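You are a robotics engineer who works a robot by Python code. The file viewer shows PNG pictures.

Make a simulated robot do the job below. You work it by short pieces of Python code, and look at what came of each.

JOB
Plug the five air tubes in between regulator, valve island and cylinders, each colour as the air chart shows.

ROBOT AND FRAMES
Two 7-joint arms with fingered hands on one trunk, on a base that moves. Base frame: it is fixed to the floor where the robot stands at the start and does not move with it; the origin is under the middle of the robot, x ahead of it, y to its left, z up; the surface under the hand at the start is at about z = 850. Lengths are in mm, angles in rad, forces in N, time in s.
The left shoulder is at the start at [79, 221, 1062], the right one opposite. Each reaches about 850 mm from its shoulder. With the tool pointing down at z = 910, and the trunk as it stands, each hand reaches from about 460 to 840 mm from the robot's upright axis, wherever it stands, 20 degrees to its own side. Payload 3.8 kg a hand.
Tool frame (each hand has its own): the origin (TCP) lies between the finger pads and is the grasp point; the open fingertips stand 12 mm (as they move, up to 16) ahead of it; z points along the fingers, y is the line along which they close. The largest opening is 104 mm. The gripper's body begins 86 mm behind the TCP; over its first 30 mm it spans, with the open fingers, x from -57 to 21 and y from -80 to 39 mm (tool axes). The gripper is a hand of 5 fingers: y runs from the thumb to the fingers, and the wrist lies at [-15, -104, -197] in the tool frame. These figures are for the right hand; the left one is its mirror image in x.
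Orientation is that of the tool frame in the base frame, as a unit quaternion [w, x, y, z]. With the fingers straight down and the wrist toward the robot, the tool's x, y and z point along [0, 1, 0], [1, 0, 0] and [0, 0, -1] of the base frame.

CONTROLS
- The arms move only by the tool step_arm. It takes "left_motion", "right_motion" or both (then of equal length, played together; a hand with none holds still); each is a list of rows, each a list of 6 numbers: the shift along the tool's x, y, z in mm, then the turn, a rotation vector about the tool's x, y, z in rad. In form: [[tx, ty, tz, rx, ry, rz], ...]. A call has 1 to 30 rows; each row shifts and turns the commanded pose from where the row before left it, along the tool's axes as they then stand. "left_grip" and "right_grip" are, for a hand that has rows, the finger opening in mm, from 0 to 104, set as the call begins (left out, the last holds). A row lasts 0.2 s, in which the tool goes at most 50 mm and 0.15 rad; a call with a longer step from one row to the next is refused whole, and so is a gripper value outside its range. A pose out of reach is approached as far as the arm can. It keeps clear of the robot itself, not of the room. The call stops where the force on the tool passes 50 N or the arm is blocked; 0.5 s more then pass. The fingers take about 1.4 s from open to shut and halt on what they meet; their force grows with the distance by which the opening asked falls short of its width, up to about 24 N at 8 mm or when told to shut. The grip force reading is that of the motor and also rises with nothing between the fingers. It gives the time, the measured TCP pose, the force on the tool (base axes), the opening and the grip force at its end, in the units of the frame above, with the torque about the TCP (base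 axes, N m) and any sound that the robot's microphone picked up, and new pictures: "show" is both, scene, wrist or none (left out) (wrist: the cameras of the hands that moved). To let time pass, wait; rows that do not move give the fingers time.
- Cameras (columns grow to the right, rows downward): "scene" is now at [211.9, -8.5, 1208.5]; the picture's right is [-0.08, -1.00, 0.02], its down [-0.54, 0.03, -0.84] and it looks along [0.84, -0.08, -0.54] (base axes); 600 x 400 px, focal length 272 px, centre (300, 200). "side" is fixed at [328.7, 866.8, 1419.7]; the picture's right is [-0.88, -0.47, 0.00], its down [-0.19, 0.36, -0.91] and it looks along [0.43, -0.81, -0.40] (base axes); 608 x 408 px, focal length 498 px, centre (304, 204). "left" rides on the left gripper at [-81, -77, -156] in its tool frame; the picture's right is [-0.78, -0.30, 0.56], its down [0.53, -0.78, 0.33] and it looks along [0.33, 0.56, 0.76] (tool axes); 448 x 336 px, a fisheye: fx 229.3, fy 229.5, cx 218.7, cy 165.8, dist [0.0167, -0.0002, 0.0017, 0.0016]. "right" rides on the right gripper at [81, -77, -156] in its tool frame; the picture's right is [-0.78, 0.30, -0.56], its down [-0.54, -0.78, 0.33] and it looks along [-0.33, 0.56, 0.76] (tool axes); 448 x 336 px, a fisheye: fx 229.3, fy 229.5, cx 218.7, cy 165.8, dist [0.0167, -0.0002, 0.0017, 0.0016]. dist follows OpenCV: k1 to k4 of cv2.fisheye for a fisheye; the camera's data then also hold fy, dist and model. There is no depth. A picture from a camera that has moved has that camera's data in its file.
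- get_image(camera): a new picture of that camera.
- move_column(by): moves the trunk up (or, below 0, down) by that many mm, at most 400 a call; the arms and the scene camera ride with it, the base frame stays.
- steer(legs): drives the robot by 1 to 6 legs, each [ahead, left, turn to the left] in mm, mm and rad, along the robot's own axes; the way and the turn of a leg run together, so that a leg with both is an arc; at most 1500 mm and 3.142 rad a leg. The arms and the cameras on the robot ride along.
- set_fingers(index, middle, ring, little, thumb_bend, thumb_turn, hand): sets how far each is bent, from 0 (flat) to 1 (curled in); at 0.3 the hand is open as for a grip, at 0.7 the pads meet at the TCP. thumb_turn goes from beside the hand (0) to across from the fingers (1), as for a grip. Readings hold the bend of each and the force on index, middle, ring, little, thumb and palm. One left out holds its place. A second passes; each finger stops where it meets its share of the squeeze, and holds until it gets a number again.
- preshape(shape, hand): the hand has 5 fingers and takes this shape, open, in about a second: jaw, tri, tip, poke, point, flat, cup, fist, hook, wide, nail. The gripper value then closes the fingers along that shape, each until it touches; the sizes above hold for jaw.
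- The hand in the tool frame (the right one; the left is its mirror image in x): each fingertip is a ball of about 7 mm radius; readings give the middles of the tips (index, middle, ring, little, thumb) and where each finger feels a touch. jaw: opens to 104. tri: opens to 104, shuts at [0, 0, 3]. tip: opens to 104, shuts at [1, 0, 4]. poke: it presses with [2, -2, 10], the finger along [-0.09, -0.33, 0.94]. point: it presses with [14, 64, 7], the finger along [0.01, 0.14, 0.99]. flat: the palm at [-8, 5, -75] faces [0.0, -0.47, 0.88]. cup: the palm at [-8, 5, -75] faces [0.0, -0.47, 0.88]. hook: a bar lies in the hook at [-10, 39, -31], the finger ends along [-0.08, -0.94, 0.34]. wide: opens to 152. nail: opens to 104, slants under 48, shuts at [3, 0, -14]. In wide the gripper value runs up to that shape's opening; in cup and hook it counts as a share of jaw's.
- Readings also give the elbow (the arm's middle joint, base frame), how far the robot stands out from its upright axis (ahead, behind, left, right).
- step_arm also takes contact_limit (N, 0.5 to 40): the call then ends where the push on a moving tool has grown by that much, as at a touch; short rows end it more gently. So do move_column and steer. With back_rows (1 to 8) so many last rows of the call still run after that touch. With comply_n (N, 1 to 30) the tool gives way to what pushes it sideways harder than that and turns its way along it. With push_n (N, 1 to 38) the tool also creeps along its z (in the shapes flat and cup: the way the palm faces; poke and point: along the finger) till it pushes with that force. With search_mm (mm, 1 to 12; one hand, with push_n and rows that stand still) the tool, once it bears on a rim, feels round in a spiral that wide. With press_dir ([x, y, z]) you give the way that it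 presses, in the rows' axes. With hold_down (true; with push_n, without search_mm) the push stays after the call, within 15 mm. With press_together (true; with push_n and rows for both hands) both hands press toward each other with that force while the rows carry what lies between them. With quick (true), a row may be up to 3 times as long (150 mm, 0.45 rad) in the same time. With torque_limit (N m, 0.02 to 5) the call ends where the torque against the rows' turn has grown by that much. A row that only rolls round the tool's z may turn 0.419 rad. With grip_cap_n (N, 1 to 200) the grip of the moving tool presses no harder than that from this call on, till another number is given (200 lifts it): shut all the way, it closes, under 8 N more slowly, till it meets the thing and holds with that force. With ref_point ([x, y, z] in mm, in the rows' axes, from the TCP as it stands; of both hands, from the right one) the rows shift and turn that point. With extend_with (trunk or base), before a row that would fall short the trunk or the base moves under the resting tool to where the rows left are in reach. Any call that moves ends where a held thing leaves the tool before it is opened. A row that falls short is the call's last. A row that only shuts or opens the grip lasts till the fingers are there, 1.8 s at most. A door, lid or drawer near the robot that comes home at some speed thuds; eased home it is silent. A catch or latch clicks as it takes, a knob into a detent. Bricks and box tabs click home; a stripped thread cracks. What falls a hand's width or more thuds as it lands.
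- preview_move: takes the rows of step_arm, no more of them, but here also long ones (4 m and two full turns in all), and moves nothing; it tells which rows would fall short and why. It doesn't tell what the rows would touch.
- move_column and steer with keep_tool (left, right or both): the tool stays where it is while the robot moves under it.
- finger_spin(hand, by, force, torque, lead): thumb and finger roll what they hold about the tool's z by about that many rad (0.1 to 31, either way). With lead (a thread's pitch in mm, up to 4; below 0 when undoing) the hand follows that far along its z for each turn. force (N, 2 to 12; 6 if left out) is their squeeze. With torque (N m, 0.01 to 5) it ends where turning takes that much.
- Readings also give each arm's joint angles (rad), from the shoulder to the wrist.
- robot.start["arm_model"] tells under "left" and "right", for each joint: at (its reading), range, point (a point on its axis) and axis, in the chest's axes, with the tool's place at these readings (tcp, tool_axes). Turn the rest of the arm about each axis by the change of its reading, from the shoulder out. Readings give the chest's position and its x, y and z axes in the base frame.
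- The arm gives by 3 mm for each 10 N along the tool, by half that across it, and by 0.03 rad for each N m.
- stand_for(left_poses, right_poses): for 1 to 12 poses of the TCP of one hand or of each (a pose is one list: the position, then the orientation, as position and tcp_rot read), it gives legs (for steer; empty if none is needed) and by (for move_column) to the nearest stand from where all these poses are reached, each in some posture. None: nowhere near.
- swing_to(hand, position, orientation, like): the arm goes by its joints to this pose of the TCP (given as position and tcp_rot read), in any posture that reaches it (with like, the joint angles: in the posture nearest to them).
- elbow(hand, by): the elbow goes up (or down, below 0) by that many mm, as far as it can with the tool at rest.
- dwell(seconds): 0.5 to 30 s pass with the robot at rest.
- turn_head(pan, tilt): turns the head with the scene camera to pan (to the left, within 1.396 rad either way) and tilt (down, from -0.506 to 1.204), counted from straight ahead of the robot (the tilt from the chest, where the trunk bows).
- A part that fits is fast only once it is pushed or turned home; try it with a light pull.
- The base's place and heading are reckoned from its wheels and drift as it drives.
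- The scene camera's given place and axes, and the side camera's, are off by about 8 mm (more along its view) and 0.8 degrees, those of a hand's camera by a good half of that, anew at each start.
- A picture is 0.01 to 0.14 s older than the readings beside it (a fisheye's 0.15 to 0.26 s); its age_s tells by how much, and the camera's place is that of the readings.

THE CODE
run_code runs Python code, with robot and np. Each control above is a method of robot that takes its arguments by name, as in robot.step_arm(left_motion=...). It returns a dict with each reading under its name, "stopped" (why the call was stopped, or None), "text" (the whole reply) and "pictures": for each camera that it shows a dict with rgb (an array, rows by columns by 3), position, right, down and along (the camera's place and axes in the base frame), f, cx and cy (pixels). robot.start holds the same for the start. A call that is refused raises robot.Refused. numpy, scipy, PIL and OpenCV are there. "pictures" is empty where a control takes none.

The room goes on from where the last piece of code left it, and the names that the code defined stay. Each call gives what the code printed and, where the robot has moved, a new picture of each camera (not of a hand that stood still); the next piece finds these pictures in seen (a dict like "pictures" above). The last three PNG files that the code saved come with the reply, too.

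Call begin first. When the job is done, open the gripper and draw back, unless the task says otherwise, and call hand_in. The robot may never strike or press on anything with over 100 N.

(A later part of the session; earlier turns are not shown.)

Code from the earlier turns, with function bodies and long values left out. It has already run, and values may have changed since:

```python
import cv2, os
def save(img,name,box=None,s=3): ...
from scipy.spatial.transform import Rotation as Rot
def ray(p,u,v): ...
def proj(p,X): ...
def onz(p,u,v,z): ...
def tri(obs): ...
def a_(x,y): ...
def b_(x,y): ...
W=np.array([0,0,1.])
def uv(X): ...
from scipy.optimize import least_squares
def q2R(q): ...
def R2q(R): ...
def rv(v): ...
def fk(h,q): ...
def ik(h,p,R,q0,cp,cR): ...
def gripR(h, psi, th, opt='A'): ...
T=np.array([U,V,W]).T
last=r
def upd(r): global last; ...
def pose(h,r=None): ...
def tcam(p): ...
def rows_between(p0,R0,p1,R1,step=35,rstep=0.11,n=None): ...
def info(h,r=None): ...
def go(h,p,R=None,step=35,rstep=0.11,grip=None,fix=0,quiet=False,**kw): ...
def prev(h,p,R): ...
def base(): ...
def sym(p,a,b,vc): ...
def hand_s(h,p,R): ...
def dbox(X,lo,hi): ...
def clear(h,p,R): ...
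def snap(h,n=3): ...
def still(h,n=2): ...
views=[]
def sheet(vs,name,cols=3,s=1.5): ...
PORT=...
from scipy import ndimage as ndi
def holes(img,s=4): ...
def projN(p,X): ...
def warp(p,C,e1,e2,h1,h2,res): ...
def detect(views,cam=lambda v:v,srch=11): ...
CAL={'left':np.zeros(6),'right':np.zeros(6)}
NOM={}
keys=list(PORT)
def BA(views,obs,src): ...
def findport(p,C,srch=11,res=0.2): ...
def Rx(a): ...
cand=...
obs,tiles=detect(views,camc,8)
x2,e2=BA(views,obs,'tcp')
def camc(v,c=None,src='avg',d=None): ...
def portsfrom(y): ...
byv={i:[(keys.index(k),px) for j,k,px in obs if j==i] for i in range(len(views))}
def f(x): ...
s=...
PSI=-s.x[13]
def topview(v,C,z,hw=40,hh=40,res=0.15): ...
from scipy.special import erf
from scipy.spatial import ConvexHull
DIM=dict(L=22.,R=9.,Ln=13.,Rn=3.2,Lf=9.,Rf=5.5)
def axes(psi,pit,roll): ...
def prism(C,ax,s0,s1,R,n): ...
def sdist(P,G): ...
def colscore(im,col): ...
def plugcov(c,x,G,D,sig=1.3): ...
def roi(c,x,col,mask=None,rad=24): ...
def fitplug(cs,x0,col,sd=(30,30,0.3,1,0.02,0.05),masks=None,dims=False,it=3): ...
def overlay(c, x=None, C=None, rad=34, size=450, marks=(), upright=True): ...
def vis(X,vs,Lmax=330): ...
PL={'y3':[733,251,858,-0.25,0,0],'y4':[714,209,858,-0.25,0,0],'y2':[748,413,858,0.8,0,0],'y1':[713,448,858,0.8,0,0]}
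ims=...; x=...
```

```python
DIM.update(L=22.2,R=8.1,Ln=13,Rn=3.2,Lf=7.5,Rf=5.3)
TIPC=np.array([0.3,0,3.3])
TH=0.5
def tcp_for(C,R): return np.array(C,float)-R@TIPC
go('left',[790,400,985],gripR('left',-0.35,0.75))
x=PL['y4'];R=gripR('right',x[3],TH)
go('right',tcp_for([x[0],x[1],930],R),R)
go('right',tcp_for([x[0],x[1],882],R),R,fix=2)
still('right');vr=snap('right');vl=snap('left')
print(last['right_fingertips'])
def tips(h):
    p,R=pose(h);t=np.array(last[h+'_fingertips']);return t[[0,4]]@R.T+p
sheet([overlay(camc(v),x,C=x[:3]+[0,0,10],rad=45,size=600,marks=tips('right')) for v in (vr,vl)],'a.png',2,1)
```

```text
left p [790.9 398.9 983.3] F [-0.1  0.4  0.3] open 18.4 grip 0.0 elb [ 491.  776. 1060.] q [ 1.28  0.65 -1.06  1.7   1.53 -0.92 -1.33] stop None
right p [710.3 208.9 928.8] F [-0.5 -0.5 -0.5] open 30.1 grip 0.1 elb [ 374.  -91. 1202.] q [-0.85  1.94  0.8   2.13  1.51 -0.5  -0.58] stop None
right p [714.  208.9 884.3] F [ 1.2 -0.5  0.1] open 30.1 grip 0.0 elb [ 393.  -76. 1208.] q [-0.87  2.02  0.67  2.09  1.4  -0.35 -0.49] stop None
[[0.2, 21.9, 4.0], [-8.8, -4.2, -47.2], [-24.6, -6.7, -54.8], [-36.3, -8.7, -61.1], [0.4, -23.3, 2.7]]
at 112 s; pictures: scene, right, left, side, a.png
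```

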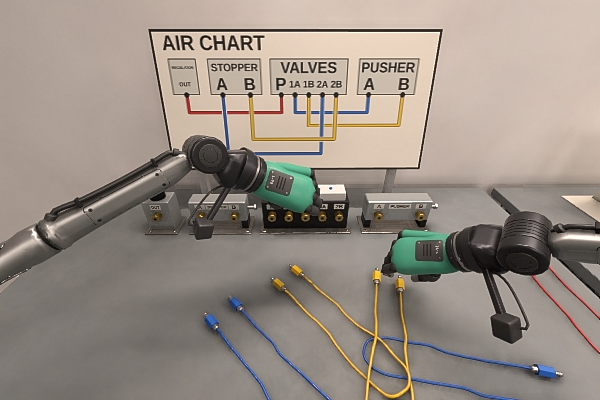

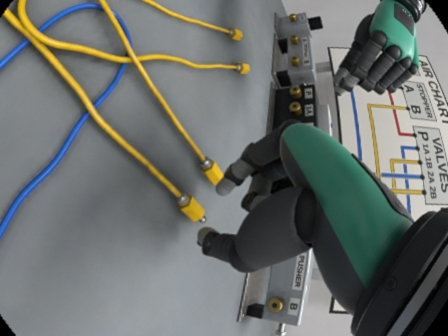

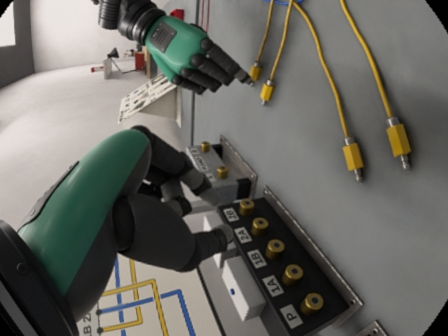

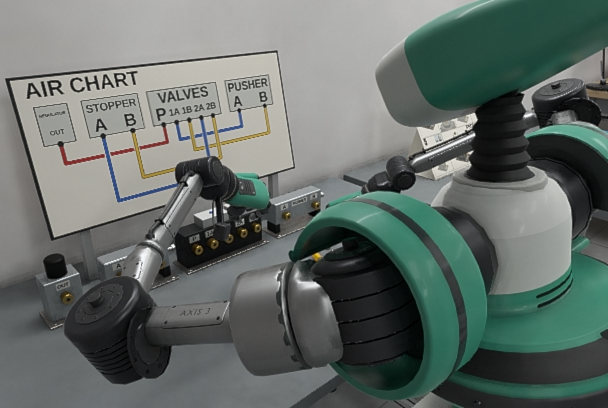

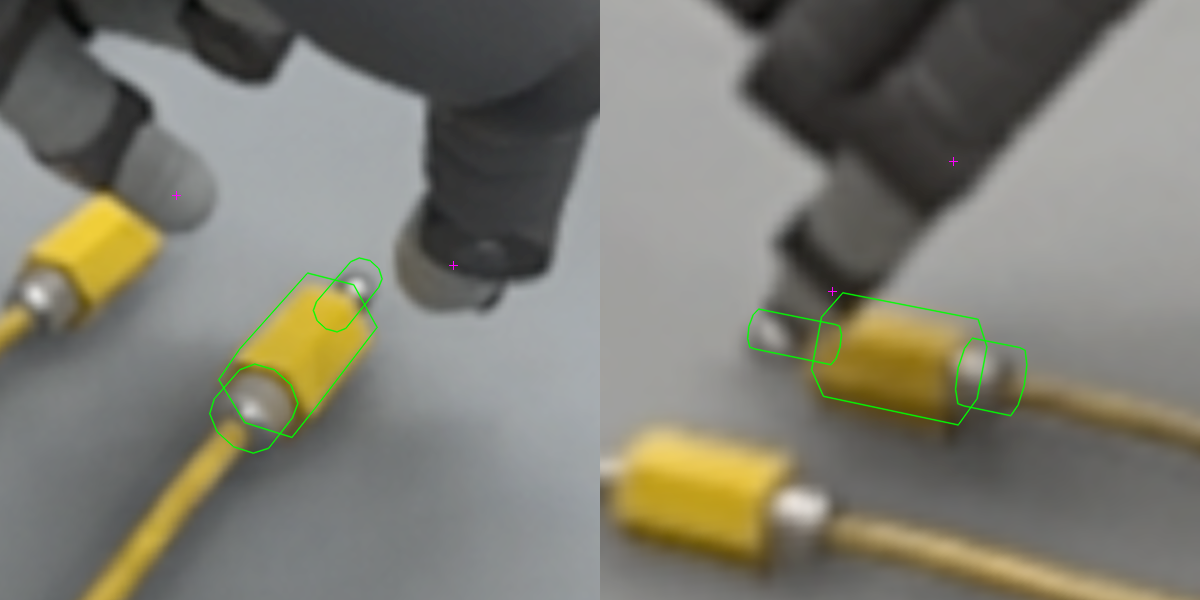

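```python
def rd(h):
    c=tcam(robot.get_image(camera=h)['pictures'][h]);c['h']=h;c['tp'],c['tR']=pose(h)
    Rc=Rot.from_matrix(np.array([c['right'],c['down'],c['along']]).T).as_matrix()
    R2=Rc@NOM[h][1].T;p2=c['position']-R2@NOM[h][0]
    cp=T.T@np.array(last['chest position']);cR=T.T@np.array(last['chest axes']).T
    p3=cp+cR@fk(h,last[h+'_joint angles'])[0]
    return c['tp'],p2,p3,c
def shift(h,d,n=1,extra=0,**kw):
    p,R=pose(h);row=[float(a) for a in R.T@np.array(d,float)/n]+[0,0,0]
    return upd(robot.step_arm(**{h+'_motion':[row]*n+[[0]*6]*extra},**kw))
def plugref(c):
    x,e=fitplug([camc(c)],PL['y3'],'y',sd=(30,30,0.01,0.01,.01,.01),it=2);return x[:2]
for d in [[0,0,0],[0,0,0],[0,0,0],[-1,0,0],[-1,0,0],[-1,0,0],[1,0,0],[1,0,0],[0,-1,0],[0,-1,0],[0,1,0],[0,0,1],[0,0,-1]]:
    shift('right',d);a,b,c_,cc=rd('right');print(d,a,b,c_,plugref(cc),last['clock'])
```

```text
[0, 0, 0] [712.54 207.79 883.6 ] [712.81 208.63 884.49] [711.82 208.31 883.64] [730.86 249.5 ] 112.1
[0, 0, 0] [712.54 207.79 883.6 ] [712.81 208.64 884.49] [711.91 208.35 883.59] [730.81 249.52] 112.4
[0, 0, 0] [712.54 207.79 883.5 ] [712.8  208.64 884.48] [711.91 208.35 883.59] [730.77 249.45] 112.7
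[-1, 0, 0] [712.13 207.73 884.5 ] [711.03 207.44 883.48] [710.57 208.4  883.76] [729.83 248.81] 113.2
[-1, 0, 0] [711.4  209.06 883.9 ] [711.23 209.74 884.92] [709.42 209.35 884.07] [731.66 251.34] 113.7
[-1, 0, 0] [709.92 209.55 885.4 ] [710.48 208.85 885.36] [708.82 209.58 884.81] [731.47 250.48] 114.1
[1, 0, 0] [709.73 209.47 885.4 ] [710.42 208.94 885.32] [708.84 209.57 884.81] [731.33 250.21] 114.4
[1, 0, 0] [710.88 208.74 885.  ] [711.33 209.72 885.59] [710.55 209.27 886.07] [732.29 250.18] 114.8
[0, -1, 0] [711.46 206.72 886.5 ] [711.29 207.92 885.26] [710.01 208.74 885.36] [731.99 248.15] 115.2
[0, -1, 0] [710.22 206.87 883.9 ] [710.68 206.61 885.86] [710.46 207.74 884.94] [730.03 248.19] 115.7
[0, 1, 0] [711.17 207.46 885.7 ] [710.47 207.66 885.09] [710.17 208.41 884.79] [731.77 250.52] 116.2
[0, 0, 1] [711.8  208.03 886.3 ] [712.08 208.25 886.85] [710.   209.01 886.49] [735.21 251.2 ] 116.7
[0, 0, -1] [711.8  208.03 886.2 ] [712.11 208.16 886.64] [710.53 208.32 886.53] [733.08 250.03] 117.0
at 117 s; pictures: scene, side
```

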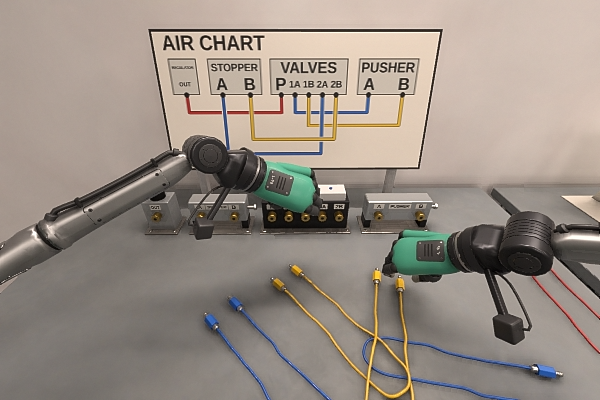

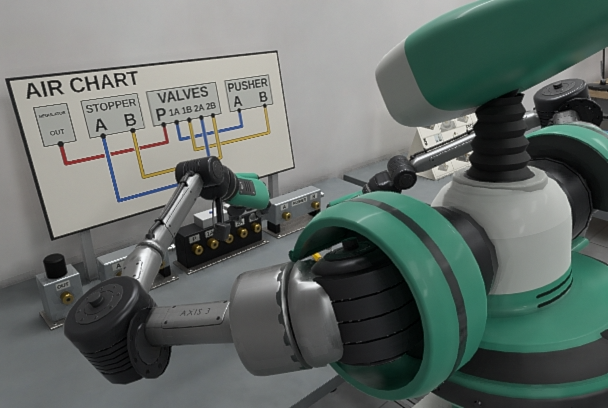

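```python
def pose2(h):
    a,b,c,cc=rd(h);Rc=Rot.from_matrix(np.array([cc['right'],cc['down'],cc['along']]).T).as_matrix()@NOM[h][1].T
    return (a+b)/2,Rot.from_matrix([Rc,cc['tR']]).mean().as_matrix()
def go2(h,p,R=None,n=None,extra=2,**kw):
    p0,R0=pose2(h)
    if R is None: R=R0
    rows=rows_between(p0,R0,np.array(p,float),R,20,0.06,n)
    return upd(robot.step_arm(**{h+'_motion':rows+[[0]*6]*extra},**kw))
x=PL['y4'];R=gripR('right',x[3],TH)
go2('right',tcp_for([x[0],x[1],865],R),R);info('right');print(tips('right'))
r=shift('right',[0,0,-10],n=10,contact_limit=2.0);info('right');print(tips('right'));print(r['text'])
still('right');vr=snap('right');vl=snap('left')
sheet([overlay(camc(v),x,rad=35,size=600,marks=tips('right')) for v in (vr,vl)],'a.png',2,1)
```

```text
right p [712.1 209.  867.8] F [ 0.5 -0.9  0.7] open 30.1 grip 0.1 elb [ 397.  -77. 1207.] q [-0.87  2.04  0.62  2.09  1.33 -0.28 -0.44] stop None
[[718.82 229.93 864.35]
 [707.63 186.12 865.08]]
right p [712.3 208.4 861.4] F [-0.6  0.4 -0.1] open 30.1 grip 0.0 elb [ 399.  -76. 1205.] q [-0.89  2.05  0.62  2.08  1.3  -0.27 -0.42] stop stopped in row 7 (right hand): the force on the tool changed by as much as was asked; the commanded pose now lies on the row's line, as far along as the tool got
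[[719.03 229.36 857.89]
 [707.84 185.56 858.74]]
clock: 119.7
left_position: [882.2, 82.4, 983.2]
left_tcp_rot: [0.131, 0.871, -0.328, 0.342]
left_wrist_force: [0.5, 0.1, -0.4]
left_wrist_torque: [0.0, 0.0, -0.03]
left_opening: 18.4
left_grip_force: 0.0
left_shape: tip
left_bend: [0.63, 0.93, 0.95, 0.96, 0.64, 1.0]
left_finger forces: [0.0, 0.0, 0.0, 0.1, 0.0, 0.0]
left_fingertips: [[0.2, 15.9, 4.0], [9.7, -4.1, -47.1], [24.8, -7.6, -54.4], [36.9, -8.0, -61.8], [-0.1, -17.5, 3.1]]
left_joint angles: [1.297, 0.656, -1.072, 1.695, 1.543, -0.92, -1.325]
left_elbow: [744.6, 541.6, 1060.0]
right_position: [739.2, -66.2, 861.4]
right_tcp_rot: [0.237, 0.29, 0.925, -0.072]
right_wrist_force: [-0.4, 0.6, -0.1]
right_wrist_torque: [-0.01, 0.03, 0.02]
right_opening: 30.1
right_grip_force: 0.0
right_shape: tip
right_bend: [0.58, 0.93, 0.95, 0.96, 0.59, 1.0]
right_finger forces: [0.2, 0.0, 0.1, 0.0, 0.9, 0.0]
right_fingertips: [[0.2, 21.9, 4.0], [-8.8, -4.2, -47.2], [-24.6, -6.7, -54.8], [-36.3, -8.7, -61.1], [0.4, -23.3, 2.7]]
right_touch: [-, -, -, -, [3.6, -26.1, 11.8]]
right_joint angles: [-0.892, 2.046, 0.621, 2.08, 1.304, -0.269, -0.417]
right_elbow: [343.2, -216.6, 1205.2]
right joints allow a turn about the tool's z of: [0.0, 0.0]
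trunk travel left (down, up): [-226.0, 230.0]
robot x, y, heading: [342.1, 289.0, -0.375]
stands out: [601.0, 367.0, 456.0, 552.0]
chest position: [352.5, 289.5, 1153.4]
chest axes: [[0.9209, -0.3638, -0.1397], [0.3674, 0.93, 0.0], [0.1299, -0.0513, 0.9902]]
head pan, tilt: [0.002, 0.45]
stopped in row 7 (right hand): the force on the tool changed by as much as was asked; the commanded pose now lies on the row's line, as far along as the tool got
at 120 s; pictures: scene, right, side, a.png
```

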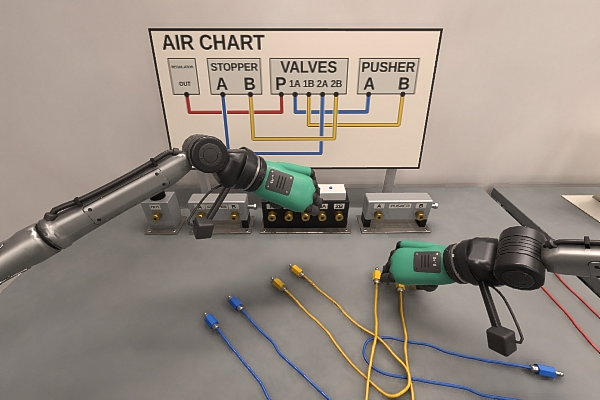

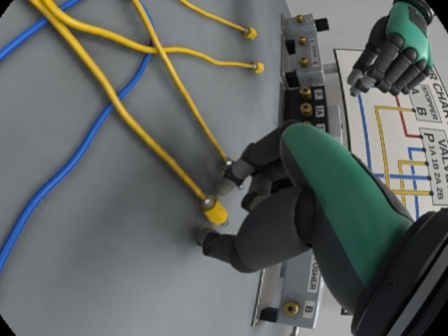

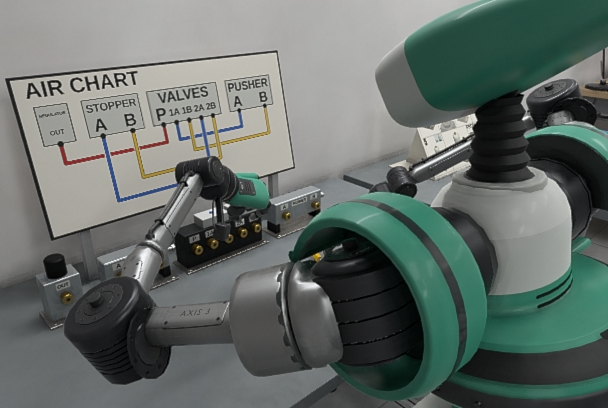

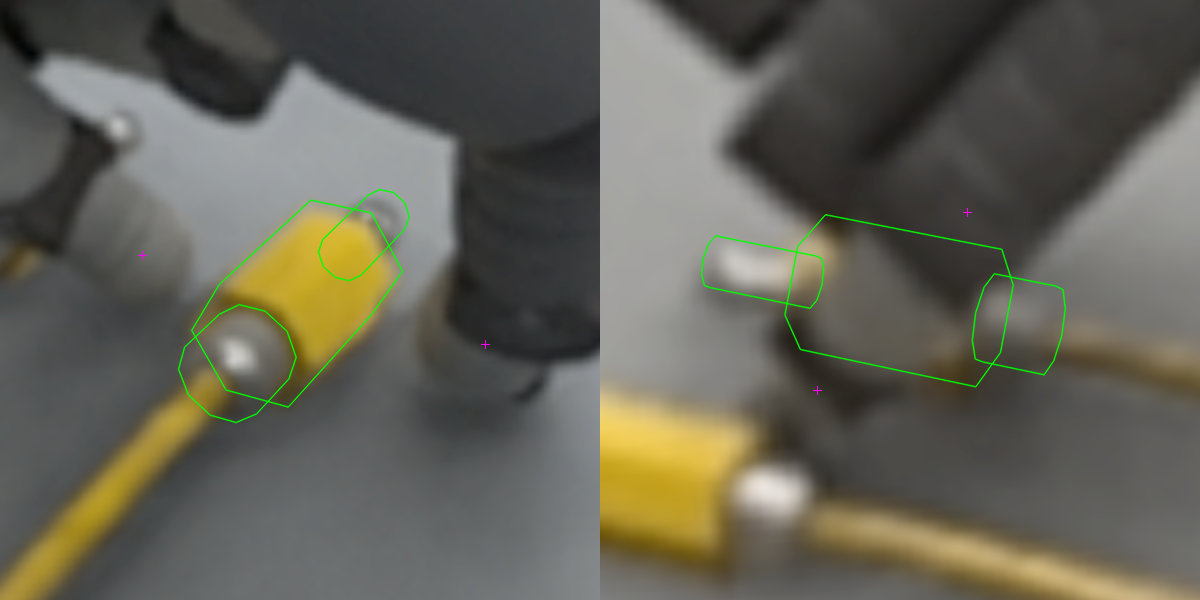

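```python
def fing(h): print(h,'open',last[h+'_opening'],'grip',last[h+'_grip_force'],'ff',last[h+'_finger forces'],'tips',last[h+'_fingertips'][0],last[h+'_fingertips'][4],'touch',last.get(h+'_touch'),'F',(T.T@np.array(last[h+'_wrist_force'])).round(1),[l for l in last['text'].split('\n') if 'sound' in l or 'heard' in l])
r=upd(robot.step_arm(right_motion=[[0]*6],right_grip=0,grip_cap_n=10));fing('right')
still('right');vr0=snap('right');vl0=snap('left');t0=tips('right')
shift('right',[0,0,24],n=3,extra=2);fing('right');info('right')
vr=snap('right');vl=snap('left')
x2=x.copy();x2[2]+=24
sheet([overlay(camc(v),x,rad=35,size=500,marks=t0) for v in (vr0,vl0)]+[overlay(camc(v),x2,rad=35,size=500,marks=tips('right')) for v in (vr,vl)],'a.png',2,1)
```

```text
right open 16.2 grip 0.0 ff [1.2, 0.0, 0.0, 0.1, 0.3, 0.1] tips [-0.9, 14.6, 3.7] [0.0, -16.6, 2.6] touch [[3.9, 16.6, 12.7], None, None, None, None] F [-0.4 -0.1  1.1] []
right open 12.1 grip 4.4 ff [3.6, 0.0, 0.0, 0.1, 3.7, 0.0] tips [1.5, 10.6, 3.4] [0.4, -13.9, 2.4] touch [[2.5, 7.7, 6.6], None, None, None, [0.4, -9.6, 5.1]] F [-0.4  0.2 -0.7] []
right p [712.  209.5 886. ] F [-0.4  0.2 -0.7] open 12.1 grip 4.4 elb [ 394.  -77. 1212.] q [-0.81  2.03  0.61  2.11  1.42 -0.31 -0.5 ] stop None
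at 123 s; pictures: scene, right, side, a.png
```

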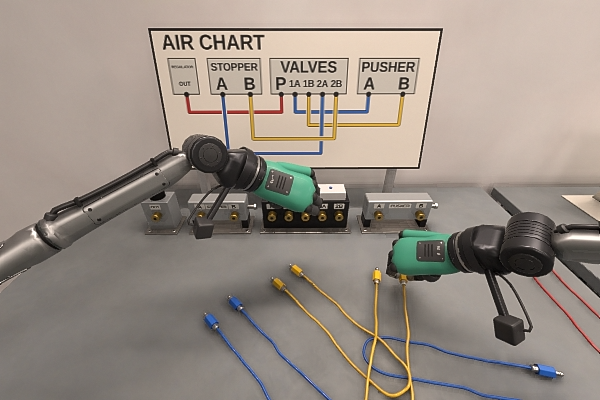

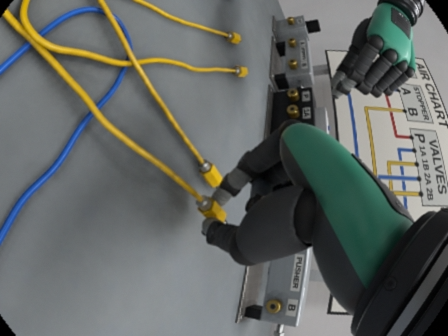

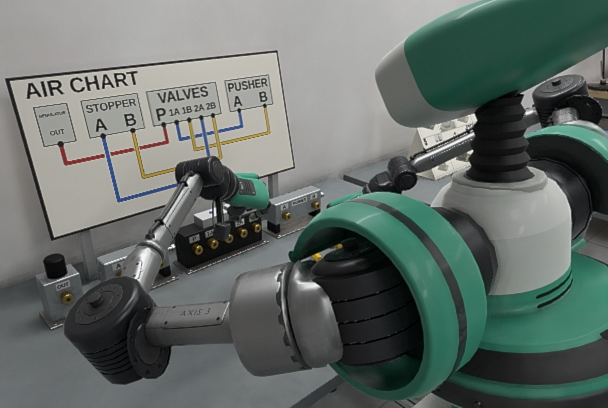

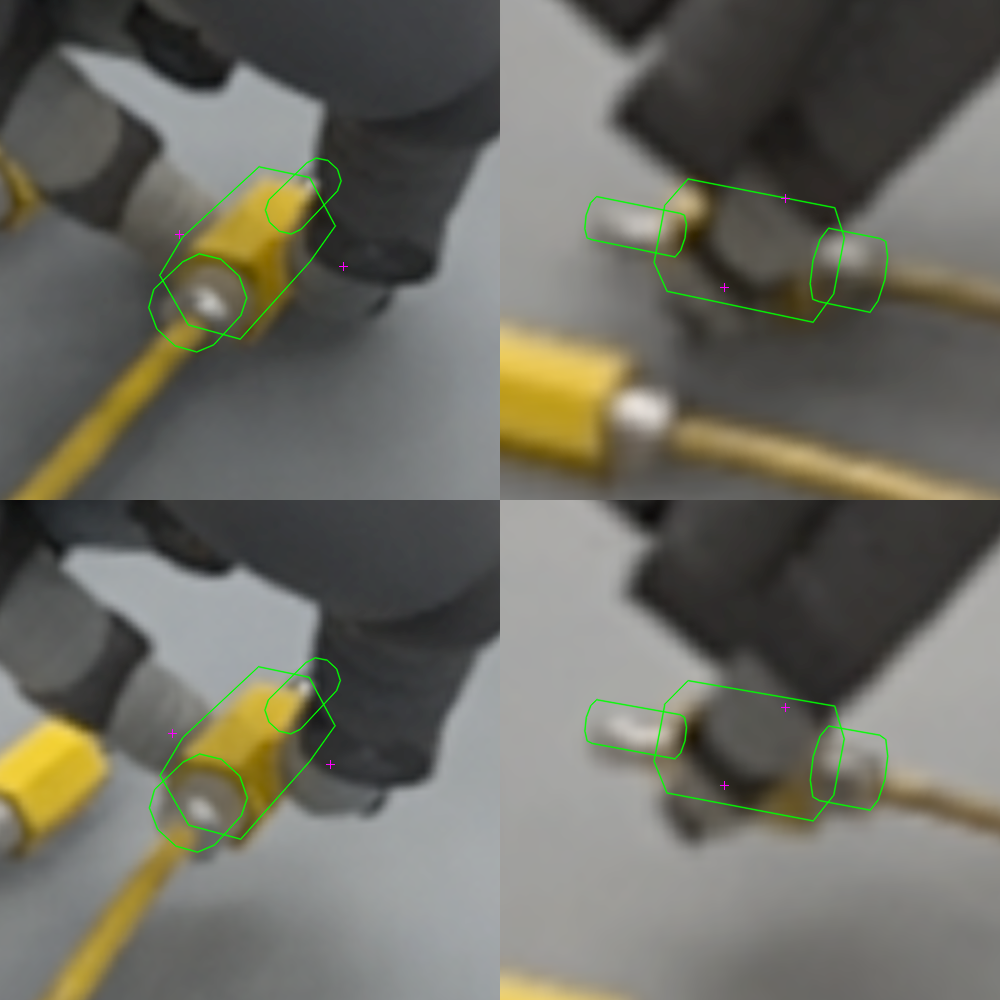

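```python
shift('right',[0,0,-14],n=2,extra=2);fing('right')
for i in range(3):
    r=upd(robot.step_arm(right_motion=[[0]*6]*5,right_grip=0,grip_cap_n=200));fing('right')
vr=snap('right');vl=snap('left')
x2=x.copy();x2[2]+=10
sheet([overlay(camc(v),x2,rad=35,size=500,marks=tips('right')) for v in (vr,vl)],'a.png',2,1)
print(last['text'])
```

```text
right open 12.1 grip 4.4 ff [3.6, 0.0, 0.0, 0.0, 3.6, 0.1] tips [1.5, 10.6, 3.4] [0.4, -13.9, 2.4] touch [[2.1, 6.8, 6.1], None, None, None, [0.5, -8.6, 5.2]] F [-0.3  0.2  0.4] []
right open 12.5 grip 4.9 ff [3.5, 0.0, 0.0, 0.1, 3.5, 0.1] tips [1.5, 10.6, 3.4] [0.8, -13.6, 2.1] touch [[2.0, 6.9, 6.2], None, None, None, [2.0, -9.5, 6.0]] F [ 0.4  1.4 -0.4] []
right open 12.5 grip 5.1 ff [3.5, 0.0, 0.0, 0.0, 3.5, 0.1] tips [1.5, 10.6, 3.4] [0.8, -13.6, 2.1] touch [[1.9, 7.0, 5.8], None, None, None, [2.0, -8.9, 4.9]] F [ 0.2 -1.  -0.2] []
right open 12.5 grip 5.0 ff [3.4, 0.1, 0.0, 0.0, 3.4, 0.0] tips [1.5, 10.6, 3.4] [0.8, -13.6, 2.1] touch [[2.2, 7.3, 6.3], None, None, None, [2.0, -9.7, 4.3]] F [-0.9 -0.2 -0.7] []
clock: 127.2
left_position: [882.3, 82.3, 983.2]
left_tcp_rot: [0.131, 0.871, -0.328, 0.342]
left_wrist_force: [0.9, -0.4, 0.4]
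left_mean force: [-0.1, -0.05, 0.19]
left_wrist_torque: [0.05, 0.04, 0.04]
left_opening: 18.4
left_grip_force: 0.0
left_shape: tip
left_bend: [0.63, 0.93, 0.95, 0.96, 0.64, 1.0]
left_finger forces: [0.0, 0.0, 0.0, 0.0, 0.0, 0.0]
left_fingertips: [[1.1, 15.3, 3.7], [9.7, -4.1, -47.1], [24.8, -7.6, -54.4], [36.9, -8.0, -61.8], [-0.1, -17.5, 3.1]]
left_joint angles: [1.297, 0.656, -1.072, 1.695, 1.543, -0.92, -1.325]
left_elbow: [744.6, 541.6, 1060.0]
right_position: [737.6, -65.3, 872.6]
right_tcp_rot: [0.237, 0.29, 0.924, -0.072]
right_wrist_force: [-0.9, 0.1, -0.7]
right_mean force: [0.16, -0.18, -0.1]
right_wrist_torque: [0.01, 0.01, 0.0]
right_opening: 12.5
right_grip_force: 5.0
right_shape: tip
right_bend: [0.66, 0.97, 0.99, 1.0, 0.64, 1.0]
right_finger forces: [3.4, 0.1, 0.0, 0.0, 3.4, 0.0]
right_fingertips: [[1.5, 10.6, 3.4], [-7.9, -2.6, -52.5], [-25.0, -6.2, -61.4], [-35.5, -7.2, -66.1], [0.8, -13.6, 2.1]]
right_touch: [[2.2, 7.3, 6.3], -, -, -, [2.0, -9.7, 4.3]]
right_joint angles: [-0.846, 2.044, 0.604, 2.096, 1.353, -0.283, -0.447]
right_elbow: [342.2, -214.8, 1208.4]
right joints allow a turn about the tool's z of: [0.0, 0.0]
trunk travel left (down, up): [-226.0, 230.0]
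robot x, y, heading: [342.1, 289.0, -0.375]
stands out: [601.0, 367.0, 456.0, 552.0]
chest position: [352.7, 289.4, 1153.4]
chest axes: [[0.9209, -0.3639, -0.1398], [0.3675, 0.93, 0.0001], [0.13, -0.0514, 0.9902]]
head pan, tilt: [0.002, 0.45]
at 127 s; pictures: scene, right, side, a.png
```

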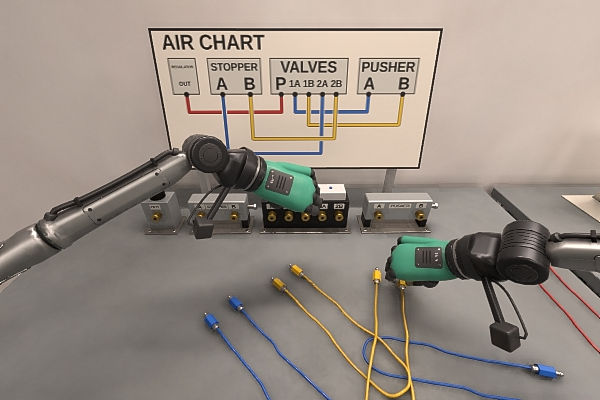

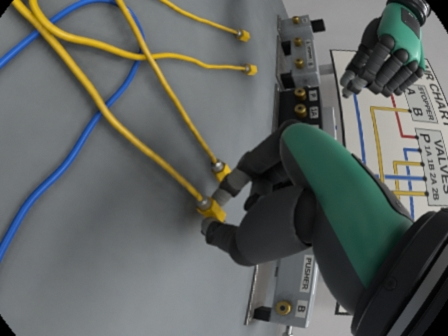

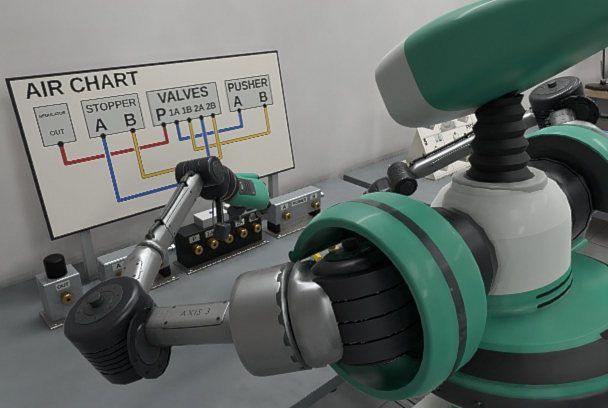

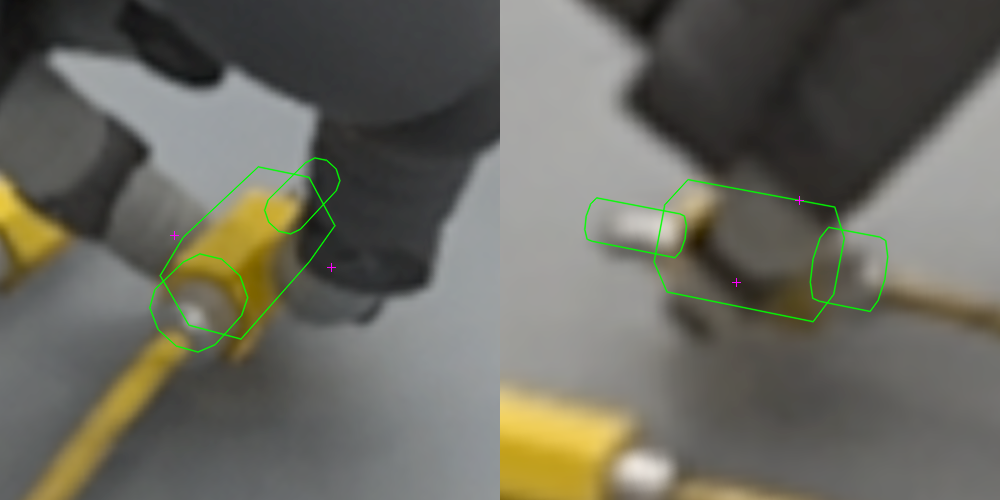

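```python
r=shift('right',[0,0,-14],n=14,contact_limit=2.0);info('right');fing('right');print(tips('right'))
r=upd(robot.step_arm(right_motion=[[0]*6]*5,right_grip=26));fing('right')
r=shift('right',[0,0,-5],n=8,contact_limit=2.0);info('right');fing('right');print(tips('right'))
vr0=snap('right');t0=tips('right')
x,e=fitplug([camc(vr0)],[x[0],x[1],857.3,x[3],0,0],'y');print(x,e)
r=upd(robot.step_arm(right_motion=[[0]*6]*12,right_grip=0));fing('right');print(tips('right'))
vr=snap('right');vl=snap('left')
sheet([overlay(camc(vr0),x,rad=35,size=450,marks=t0)]+[overlay(camc(v),x,rad=35,size=450,marks=tips('right')) for v in (vr,vl)],'a.png',3,1)
```

```text
right p [712.1 208.3 864. ] F [-0.4 -0.1  1.2] open 12.8 grip 5.2 elb [ 401.  -72. 1206.] q [-0.88  2.05  0.61  2.08  1.31 -0.26 -0.42] stop stopped in row 12 (right hand): the force on the tool changed by as much as was asked; the commanded pose now lies on the row's line, as far along as the tool got
right open 12.8 grip 5.2 ff [4.0, 0.0, 0.0, 0.0, 3.8, 0.0] tips [1.5, 10.6, 3.4] [0.3, -13.6, 2.3] touch [[2.0, 7.3, 5.4], None, None, None, [2.1, -9.3, 4.7]] F [-0.4 -0.1  1.2] []
[[714.9  218.53 860.34]
 [709.82 194.85 861.78]]
right open 25.3 grip 0.0 ff [0.1, 0.1, 0.0, 0.0, 0.8, 0.0] tips [-0.1, 19.6, 4.2] [0.2, -21.5, 3.1] touch [None, None, None, None, [4.7, -24.0, 12.3]] F [ 0.3 -0.2  1.1] []
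right p [712.5 208.2 862.8] F [ 0.3 -0.2  1. ] open 24.9 grip 0.1 elb [ 401.  -72. 1206.] q [-0.88  2.05  0.61  2.08  1.31 -0.26 -0.42] stop stopped in row 4 (right hand): the force on the tool changed by as much as was asked; the commanded pose now lies on the row's line, as far along as the tool got
right open 24.9 grip 0.1 ff [0.3, 0.1, 0.0, 0.1, 1.0, 0.0] tips [-0.1, 19.6, 4.2] [-0.7, -21.5, 3.7] touch [None, None, None, None, [3.3, -24.2, 12.8]] F [ 0.3 -0.2  1. ] []
[[719.07 226.79 859.25]
 [709.85 186.74 859.8 ]]
[711.72 206.04 857.26  -0.27   0.    -0.01] 0.08264519886314725
right open 8.6 grip 8.4 ff [7.0, 0.0, 0.1, 0.1, 7.3, 0.1] tips [2.2, 10.9, 4.0] [-0.4, -13.6, 2.6] touch [[2.0, 6.5, 6.8], None, None, None, [1.1, -9.6, 5.7]] F [ 0.8 -0.   1.8] []
[[712.42 219.66 858.03]
 [708.35 195.42 860.29]]
at 136 s; pictures: scene, right, side, a.png
```

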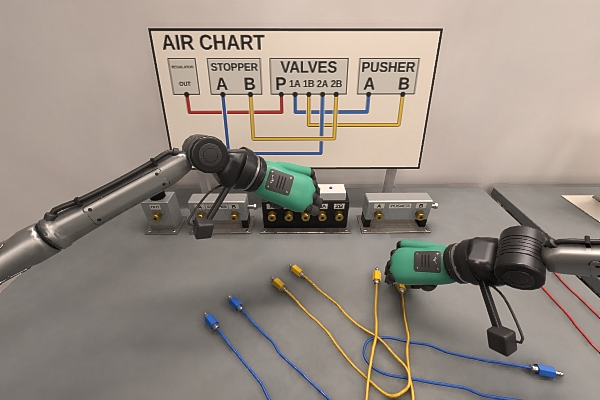

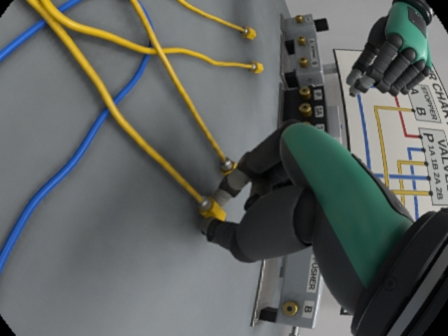

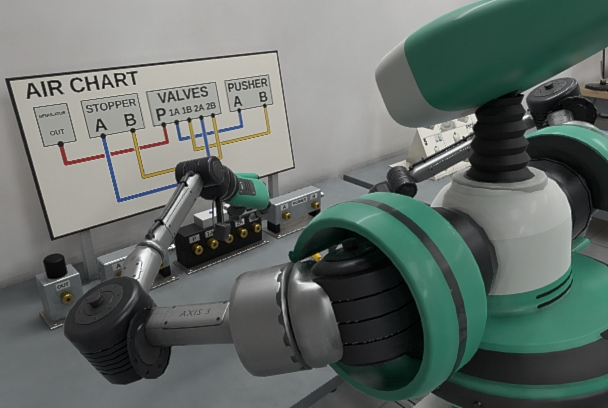

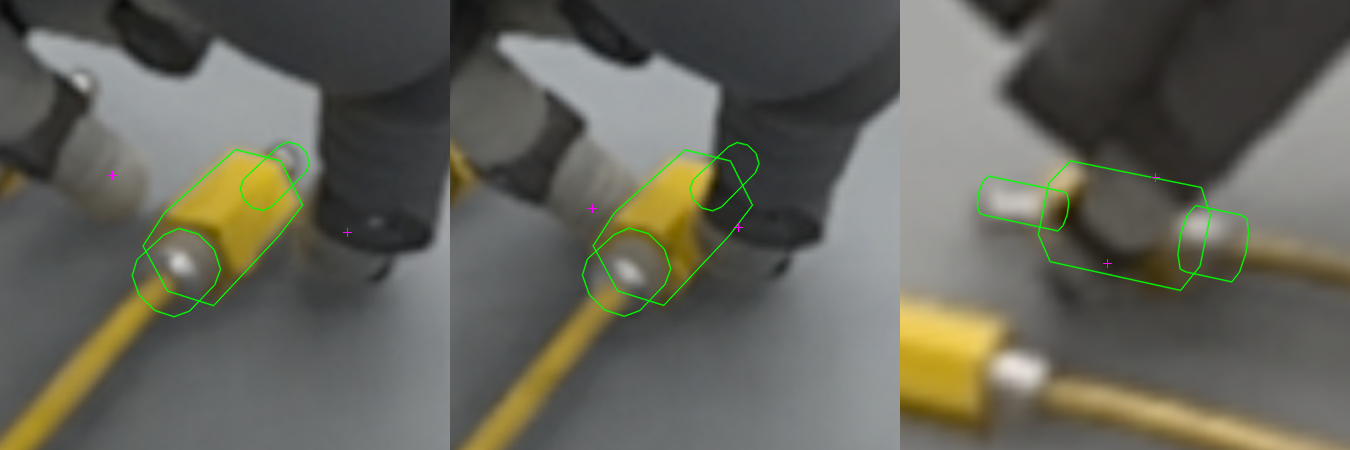

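```python
shift('right',[0,0,7],n=2,extra=5);fing('right')
r=shift('right',[0,0,-10],n=10,contact_limit=2.0);fing('right')
r=upd(robot.step_arm(right_motion=[[0]*6]*5,right_grip=26));fing('right')
shift('right',[0,0,50],n=3)
r=upd(robot.preshape(shape='nail',hand='right'))
r=upd(robot.step_arm(right_motion=[[0]*6]*8,right_grip=26));fing('right')
vr=snap('right')
x,e=fitplug([camc(vr)],[x[0],x[1],857.3,x[3],0,0],'y');print(x,e)
sheet([overlay(camc(vr),x,C=x[:3]+[0,0,25],rad=60,size=600,marks=tips('right'))],'a.png',1,1)
```

```text
right open 5.1 grip 4.6 ff [0.1, 0.1, 0.1, 0.0, 3.1, 0.0] tips [2.1, 5.1, 3.0] [0.1, -6.5, 2.2] touch [None, None, None, None, [2.2, -3.3, 3.6]] F [-0.4  0.1  2.9] []
right open 0.0 grip 4.7 ff [0.0, 0.0, 0.0, 0.1, 4.9, 0.1] tips [0.9, 5.6, 4.2] [-0.9, -5.7, 1.8] touch [None, None, None, None, [0.1, -2.3, 5.4]] F [-0.4  0.5  3.5] []
right open 27.9 grip 0.0 ff [0.0, 0.0, 0.0, 0.1, 0.0, 0.0] tips [0.4, 19.5, 4.5] [0.4, -20.9, 3.1] touch None F [0.3 0.3 0.5] []
right open 27.0 grip 0.1 ff [0.0, 0.1, 0.0, 0.1, 0.0, 0.0] tips [2.1, 20.4, -14.2] [2.0, -20.7, -14.8] touch None F [0.4 0.5 0.2] []
[711.09 208.85 857.29  -0.21   0.    -0.22] 0.09611911855910021
at 147 s; pictures: scene, right, side, a.png
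```

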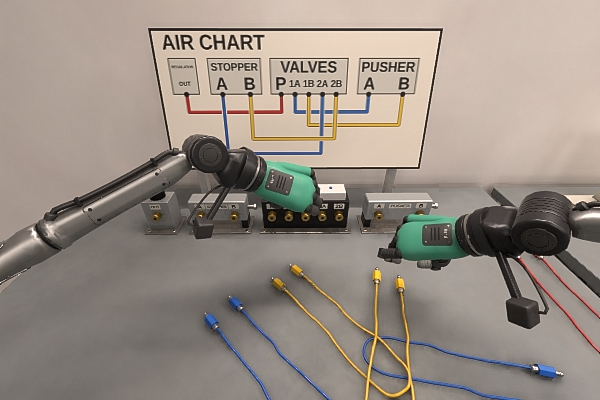

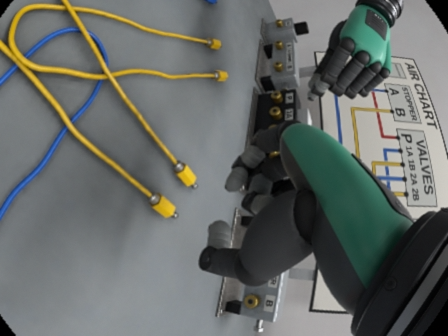

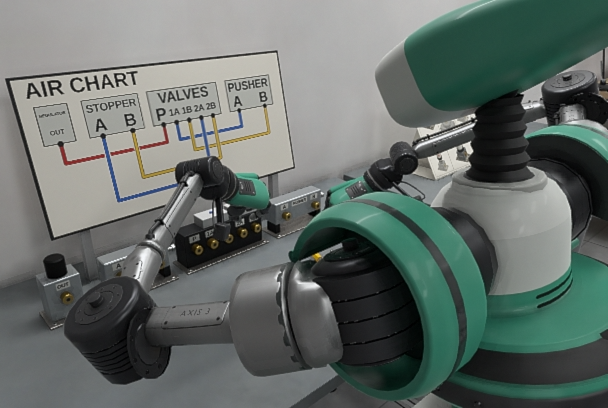

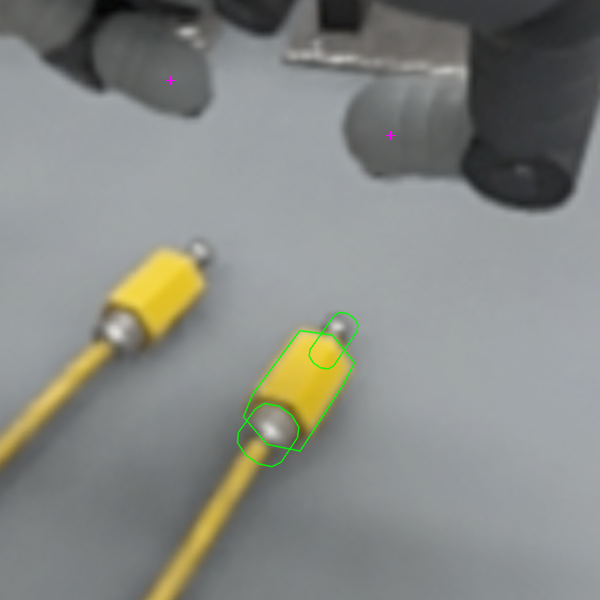

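```python
NAILC=np.array([2.0,0,-14.5])
def tcp_for(C,R,off=None): return np.array(C,float)-R@(TIPC if off is None else off)
R=gripR('right',x[3],0.5)
go2('right',tcp_for([x[0],x[1],875],R,NAILC),R);print(tips('right'))
go2('right',tcp_for([x[0],x[1],866],R,NAILC),R);print(tips('right'));fing('right')
r=shift('right',[0,0,-14],n=14,contact_limit=2.5);info('right');fing('right');print(tips('right'))
vr=snap('right');vl=snap('left')
sheet([overlay(camc(v),x,rad=55,size=600,marks=tips('right')) for v in (vr,vl)],'a.png',2,1)
```

```text
[[715.89 229.6  873.91]
 [706.84 189.51 874.55]]
[[714.37 228.61 865.71]
 [705.66 188.44 866.36]]
right open 27.0 grip 0.1 ff [0.0, 0.1, 0.0, 0.0, 0.0, 0.0] tips [2.1, 20.4, -14.2] [2.0, -20.7, -14.8] touch None F [ 0.1  0.7 -1.2] []
right p [718.8 205.1 846.8] F [-0.5 -0.7  3.1] open 26.6 grip 0.0 elb [ 414.  -68. 1206.] q [-0.94  2.1   0.6   2.01  1.4  -0.2  -0.52] stop stopped in row 11 (right hand): the force on the tool changed by as much as was asked; the commanded pose now lies on the row's line, as far along as the tool got
right open 26.6 grip 0.0 ff [2.2, 0.0, 0.0, 0.0, 0.0, 0.0] tips [2.1, 20.4, -14.2] [2.0, -20.7, -14.8] touch [[5.5, 15.6, -7.6], None, None, None, None] F [-0.5 -0.7  3.1] []
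[[714.49 226.82 858.25]
 [705.81 186.64 858.8 ]]
at 152 s; pictures: scene, right, side, a.png
```

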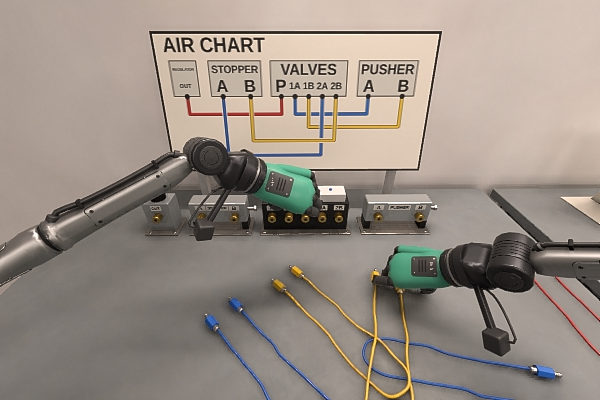

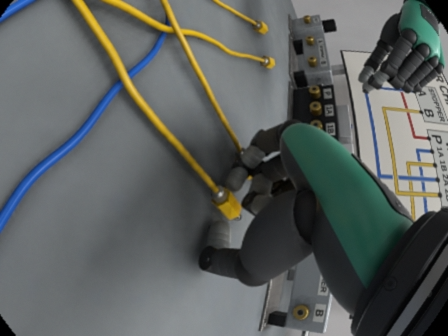

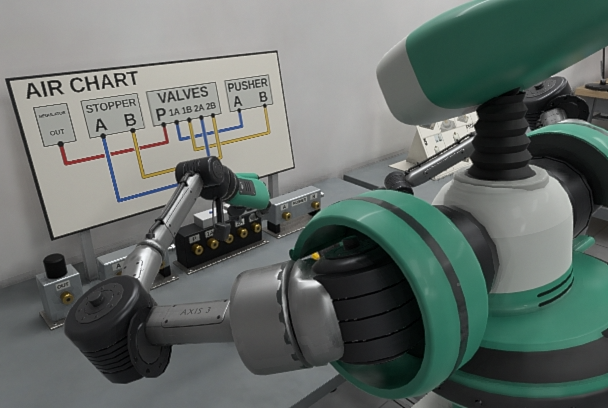

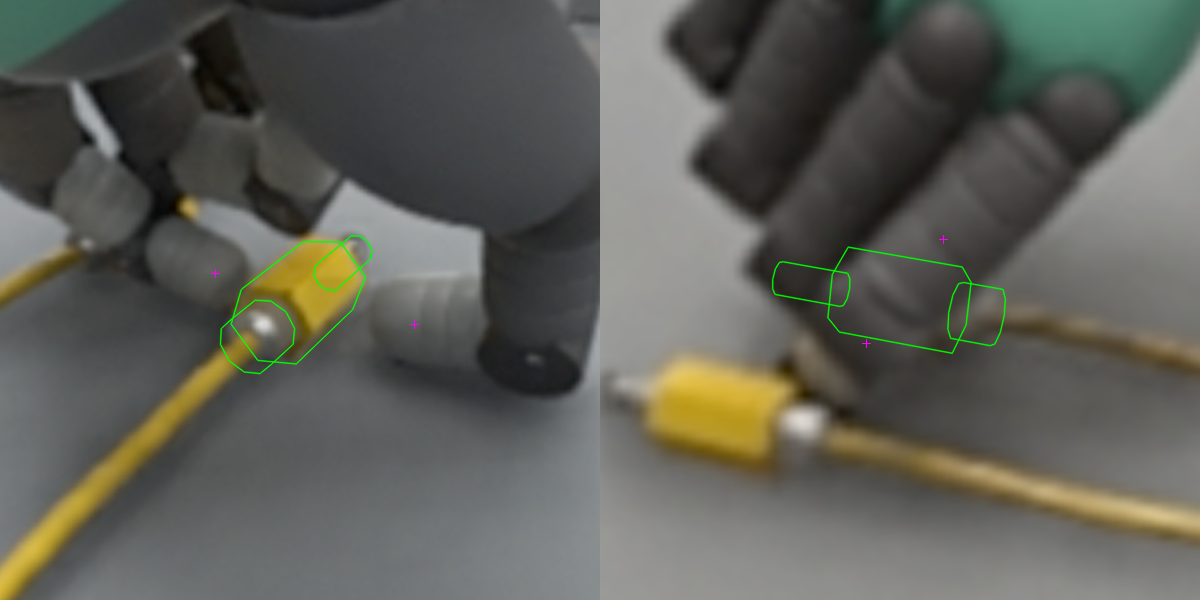

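```python
def tdir(h,d):
    p,R=pose(h);return [float(a) for a in R.T@np.array(d,float)]
r=upd(robot.step_arm(right_motion=[[0]*6]*10,right_grip=0,grip_cap_n=5,push_n=3,press_dir=tdir('right',[0,0,-1])));fing('right');print(tips('right'),r['stopped'])
shift('right',[0,0,9],n=2,extra=3);fing('right');print(tips('right'))
vr0=snap('right');t0=tips('right')
for cap in [10,16,200]:
    r=upd(robot.step_arm(right_motion=[[0]*6]*6,right_grip=0,grip_cap_n=cap));fing('right')
vr=snap('right');vl=snap('left');t=tips('right');x2=x.copy();x2[:3]=t.mean(0)
sheet([overlay(camc(vr0),x2,rad=35,size=450,marks=t0)]+[overlay(camc(v),x2,rad=35,size=450,marks=t) for v in (vr,vl)],'a.png',3,1)
```

```text
right open 10.3 grip 5.1 ff [6.9, 0.0, 0.1, 0.1, 5.1, 0.0] tips [4.4, 12.2, -12.9] [2.9, -14.0, -14.7] touch [[4.3, 6.9, -11.9], None, None, None, [3.3, -9.3, -13.3]] F [0.  0.  2.9] []
[[711.24 219.   857.6 ]
 [706.32 193.26 859.91]] None
right open 10.4 grip 3.7 ff [3.1, 0.0, 0.0, 0.1, 2.8, 0.0] tips [2.6, 11.5, -12.7] [2.6, -14.5, -14.0] touch [[3.3, 6.6, -11.8], None, None, None, [3.8, -9.3, -12.2]] F [-0.6 -0.3 -0.1] []
[[713.3  217.46 864.77]
 [707.31 192.15 865.96]]
right open 10.3 grip 4.4 ff [3.6, 0.0, 0.0, 0.1, 3.4, 0.1] tips [2.6, 11.5, -12.7] [2.6, -14.5, -14.0] touch [[4.2, 6.6, -11.8], None, None, None, [3.7, -8.6, -11.9]] F [ 0.1 -0.3  0.4] []
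right open 10.2 grip 7.8 ff [7.1, 0.0, 0.0, 0.1, 6.7, 0.0] tips [3.9, 10.6, -14.0] [2.1, -14.1, -15.3] touch [[3.3, 7.3, -11.9], None, None, None, [4.7, -9.5, -12.9]] F [ 0.3 -0.6  0. ] []
right open 9.2 grip 10.9 ff [9.6, 0.1, 0.0, 0.0, 9.2, 0.1] tips [3.6, 11.1, -13.3] [2.1, -14.1, -15.3] touch [[3.7, 7.2, -12.9], None, None, None, [4.7, -9.1, -12.1]] F [-0.6  0.1 -0.3] []
at 160 s; pictures: scene, right, side, a.png
```

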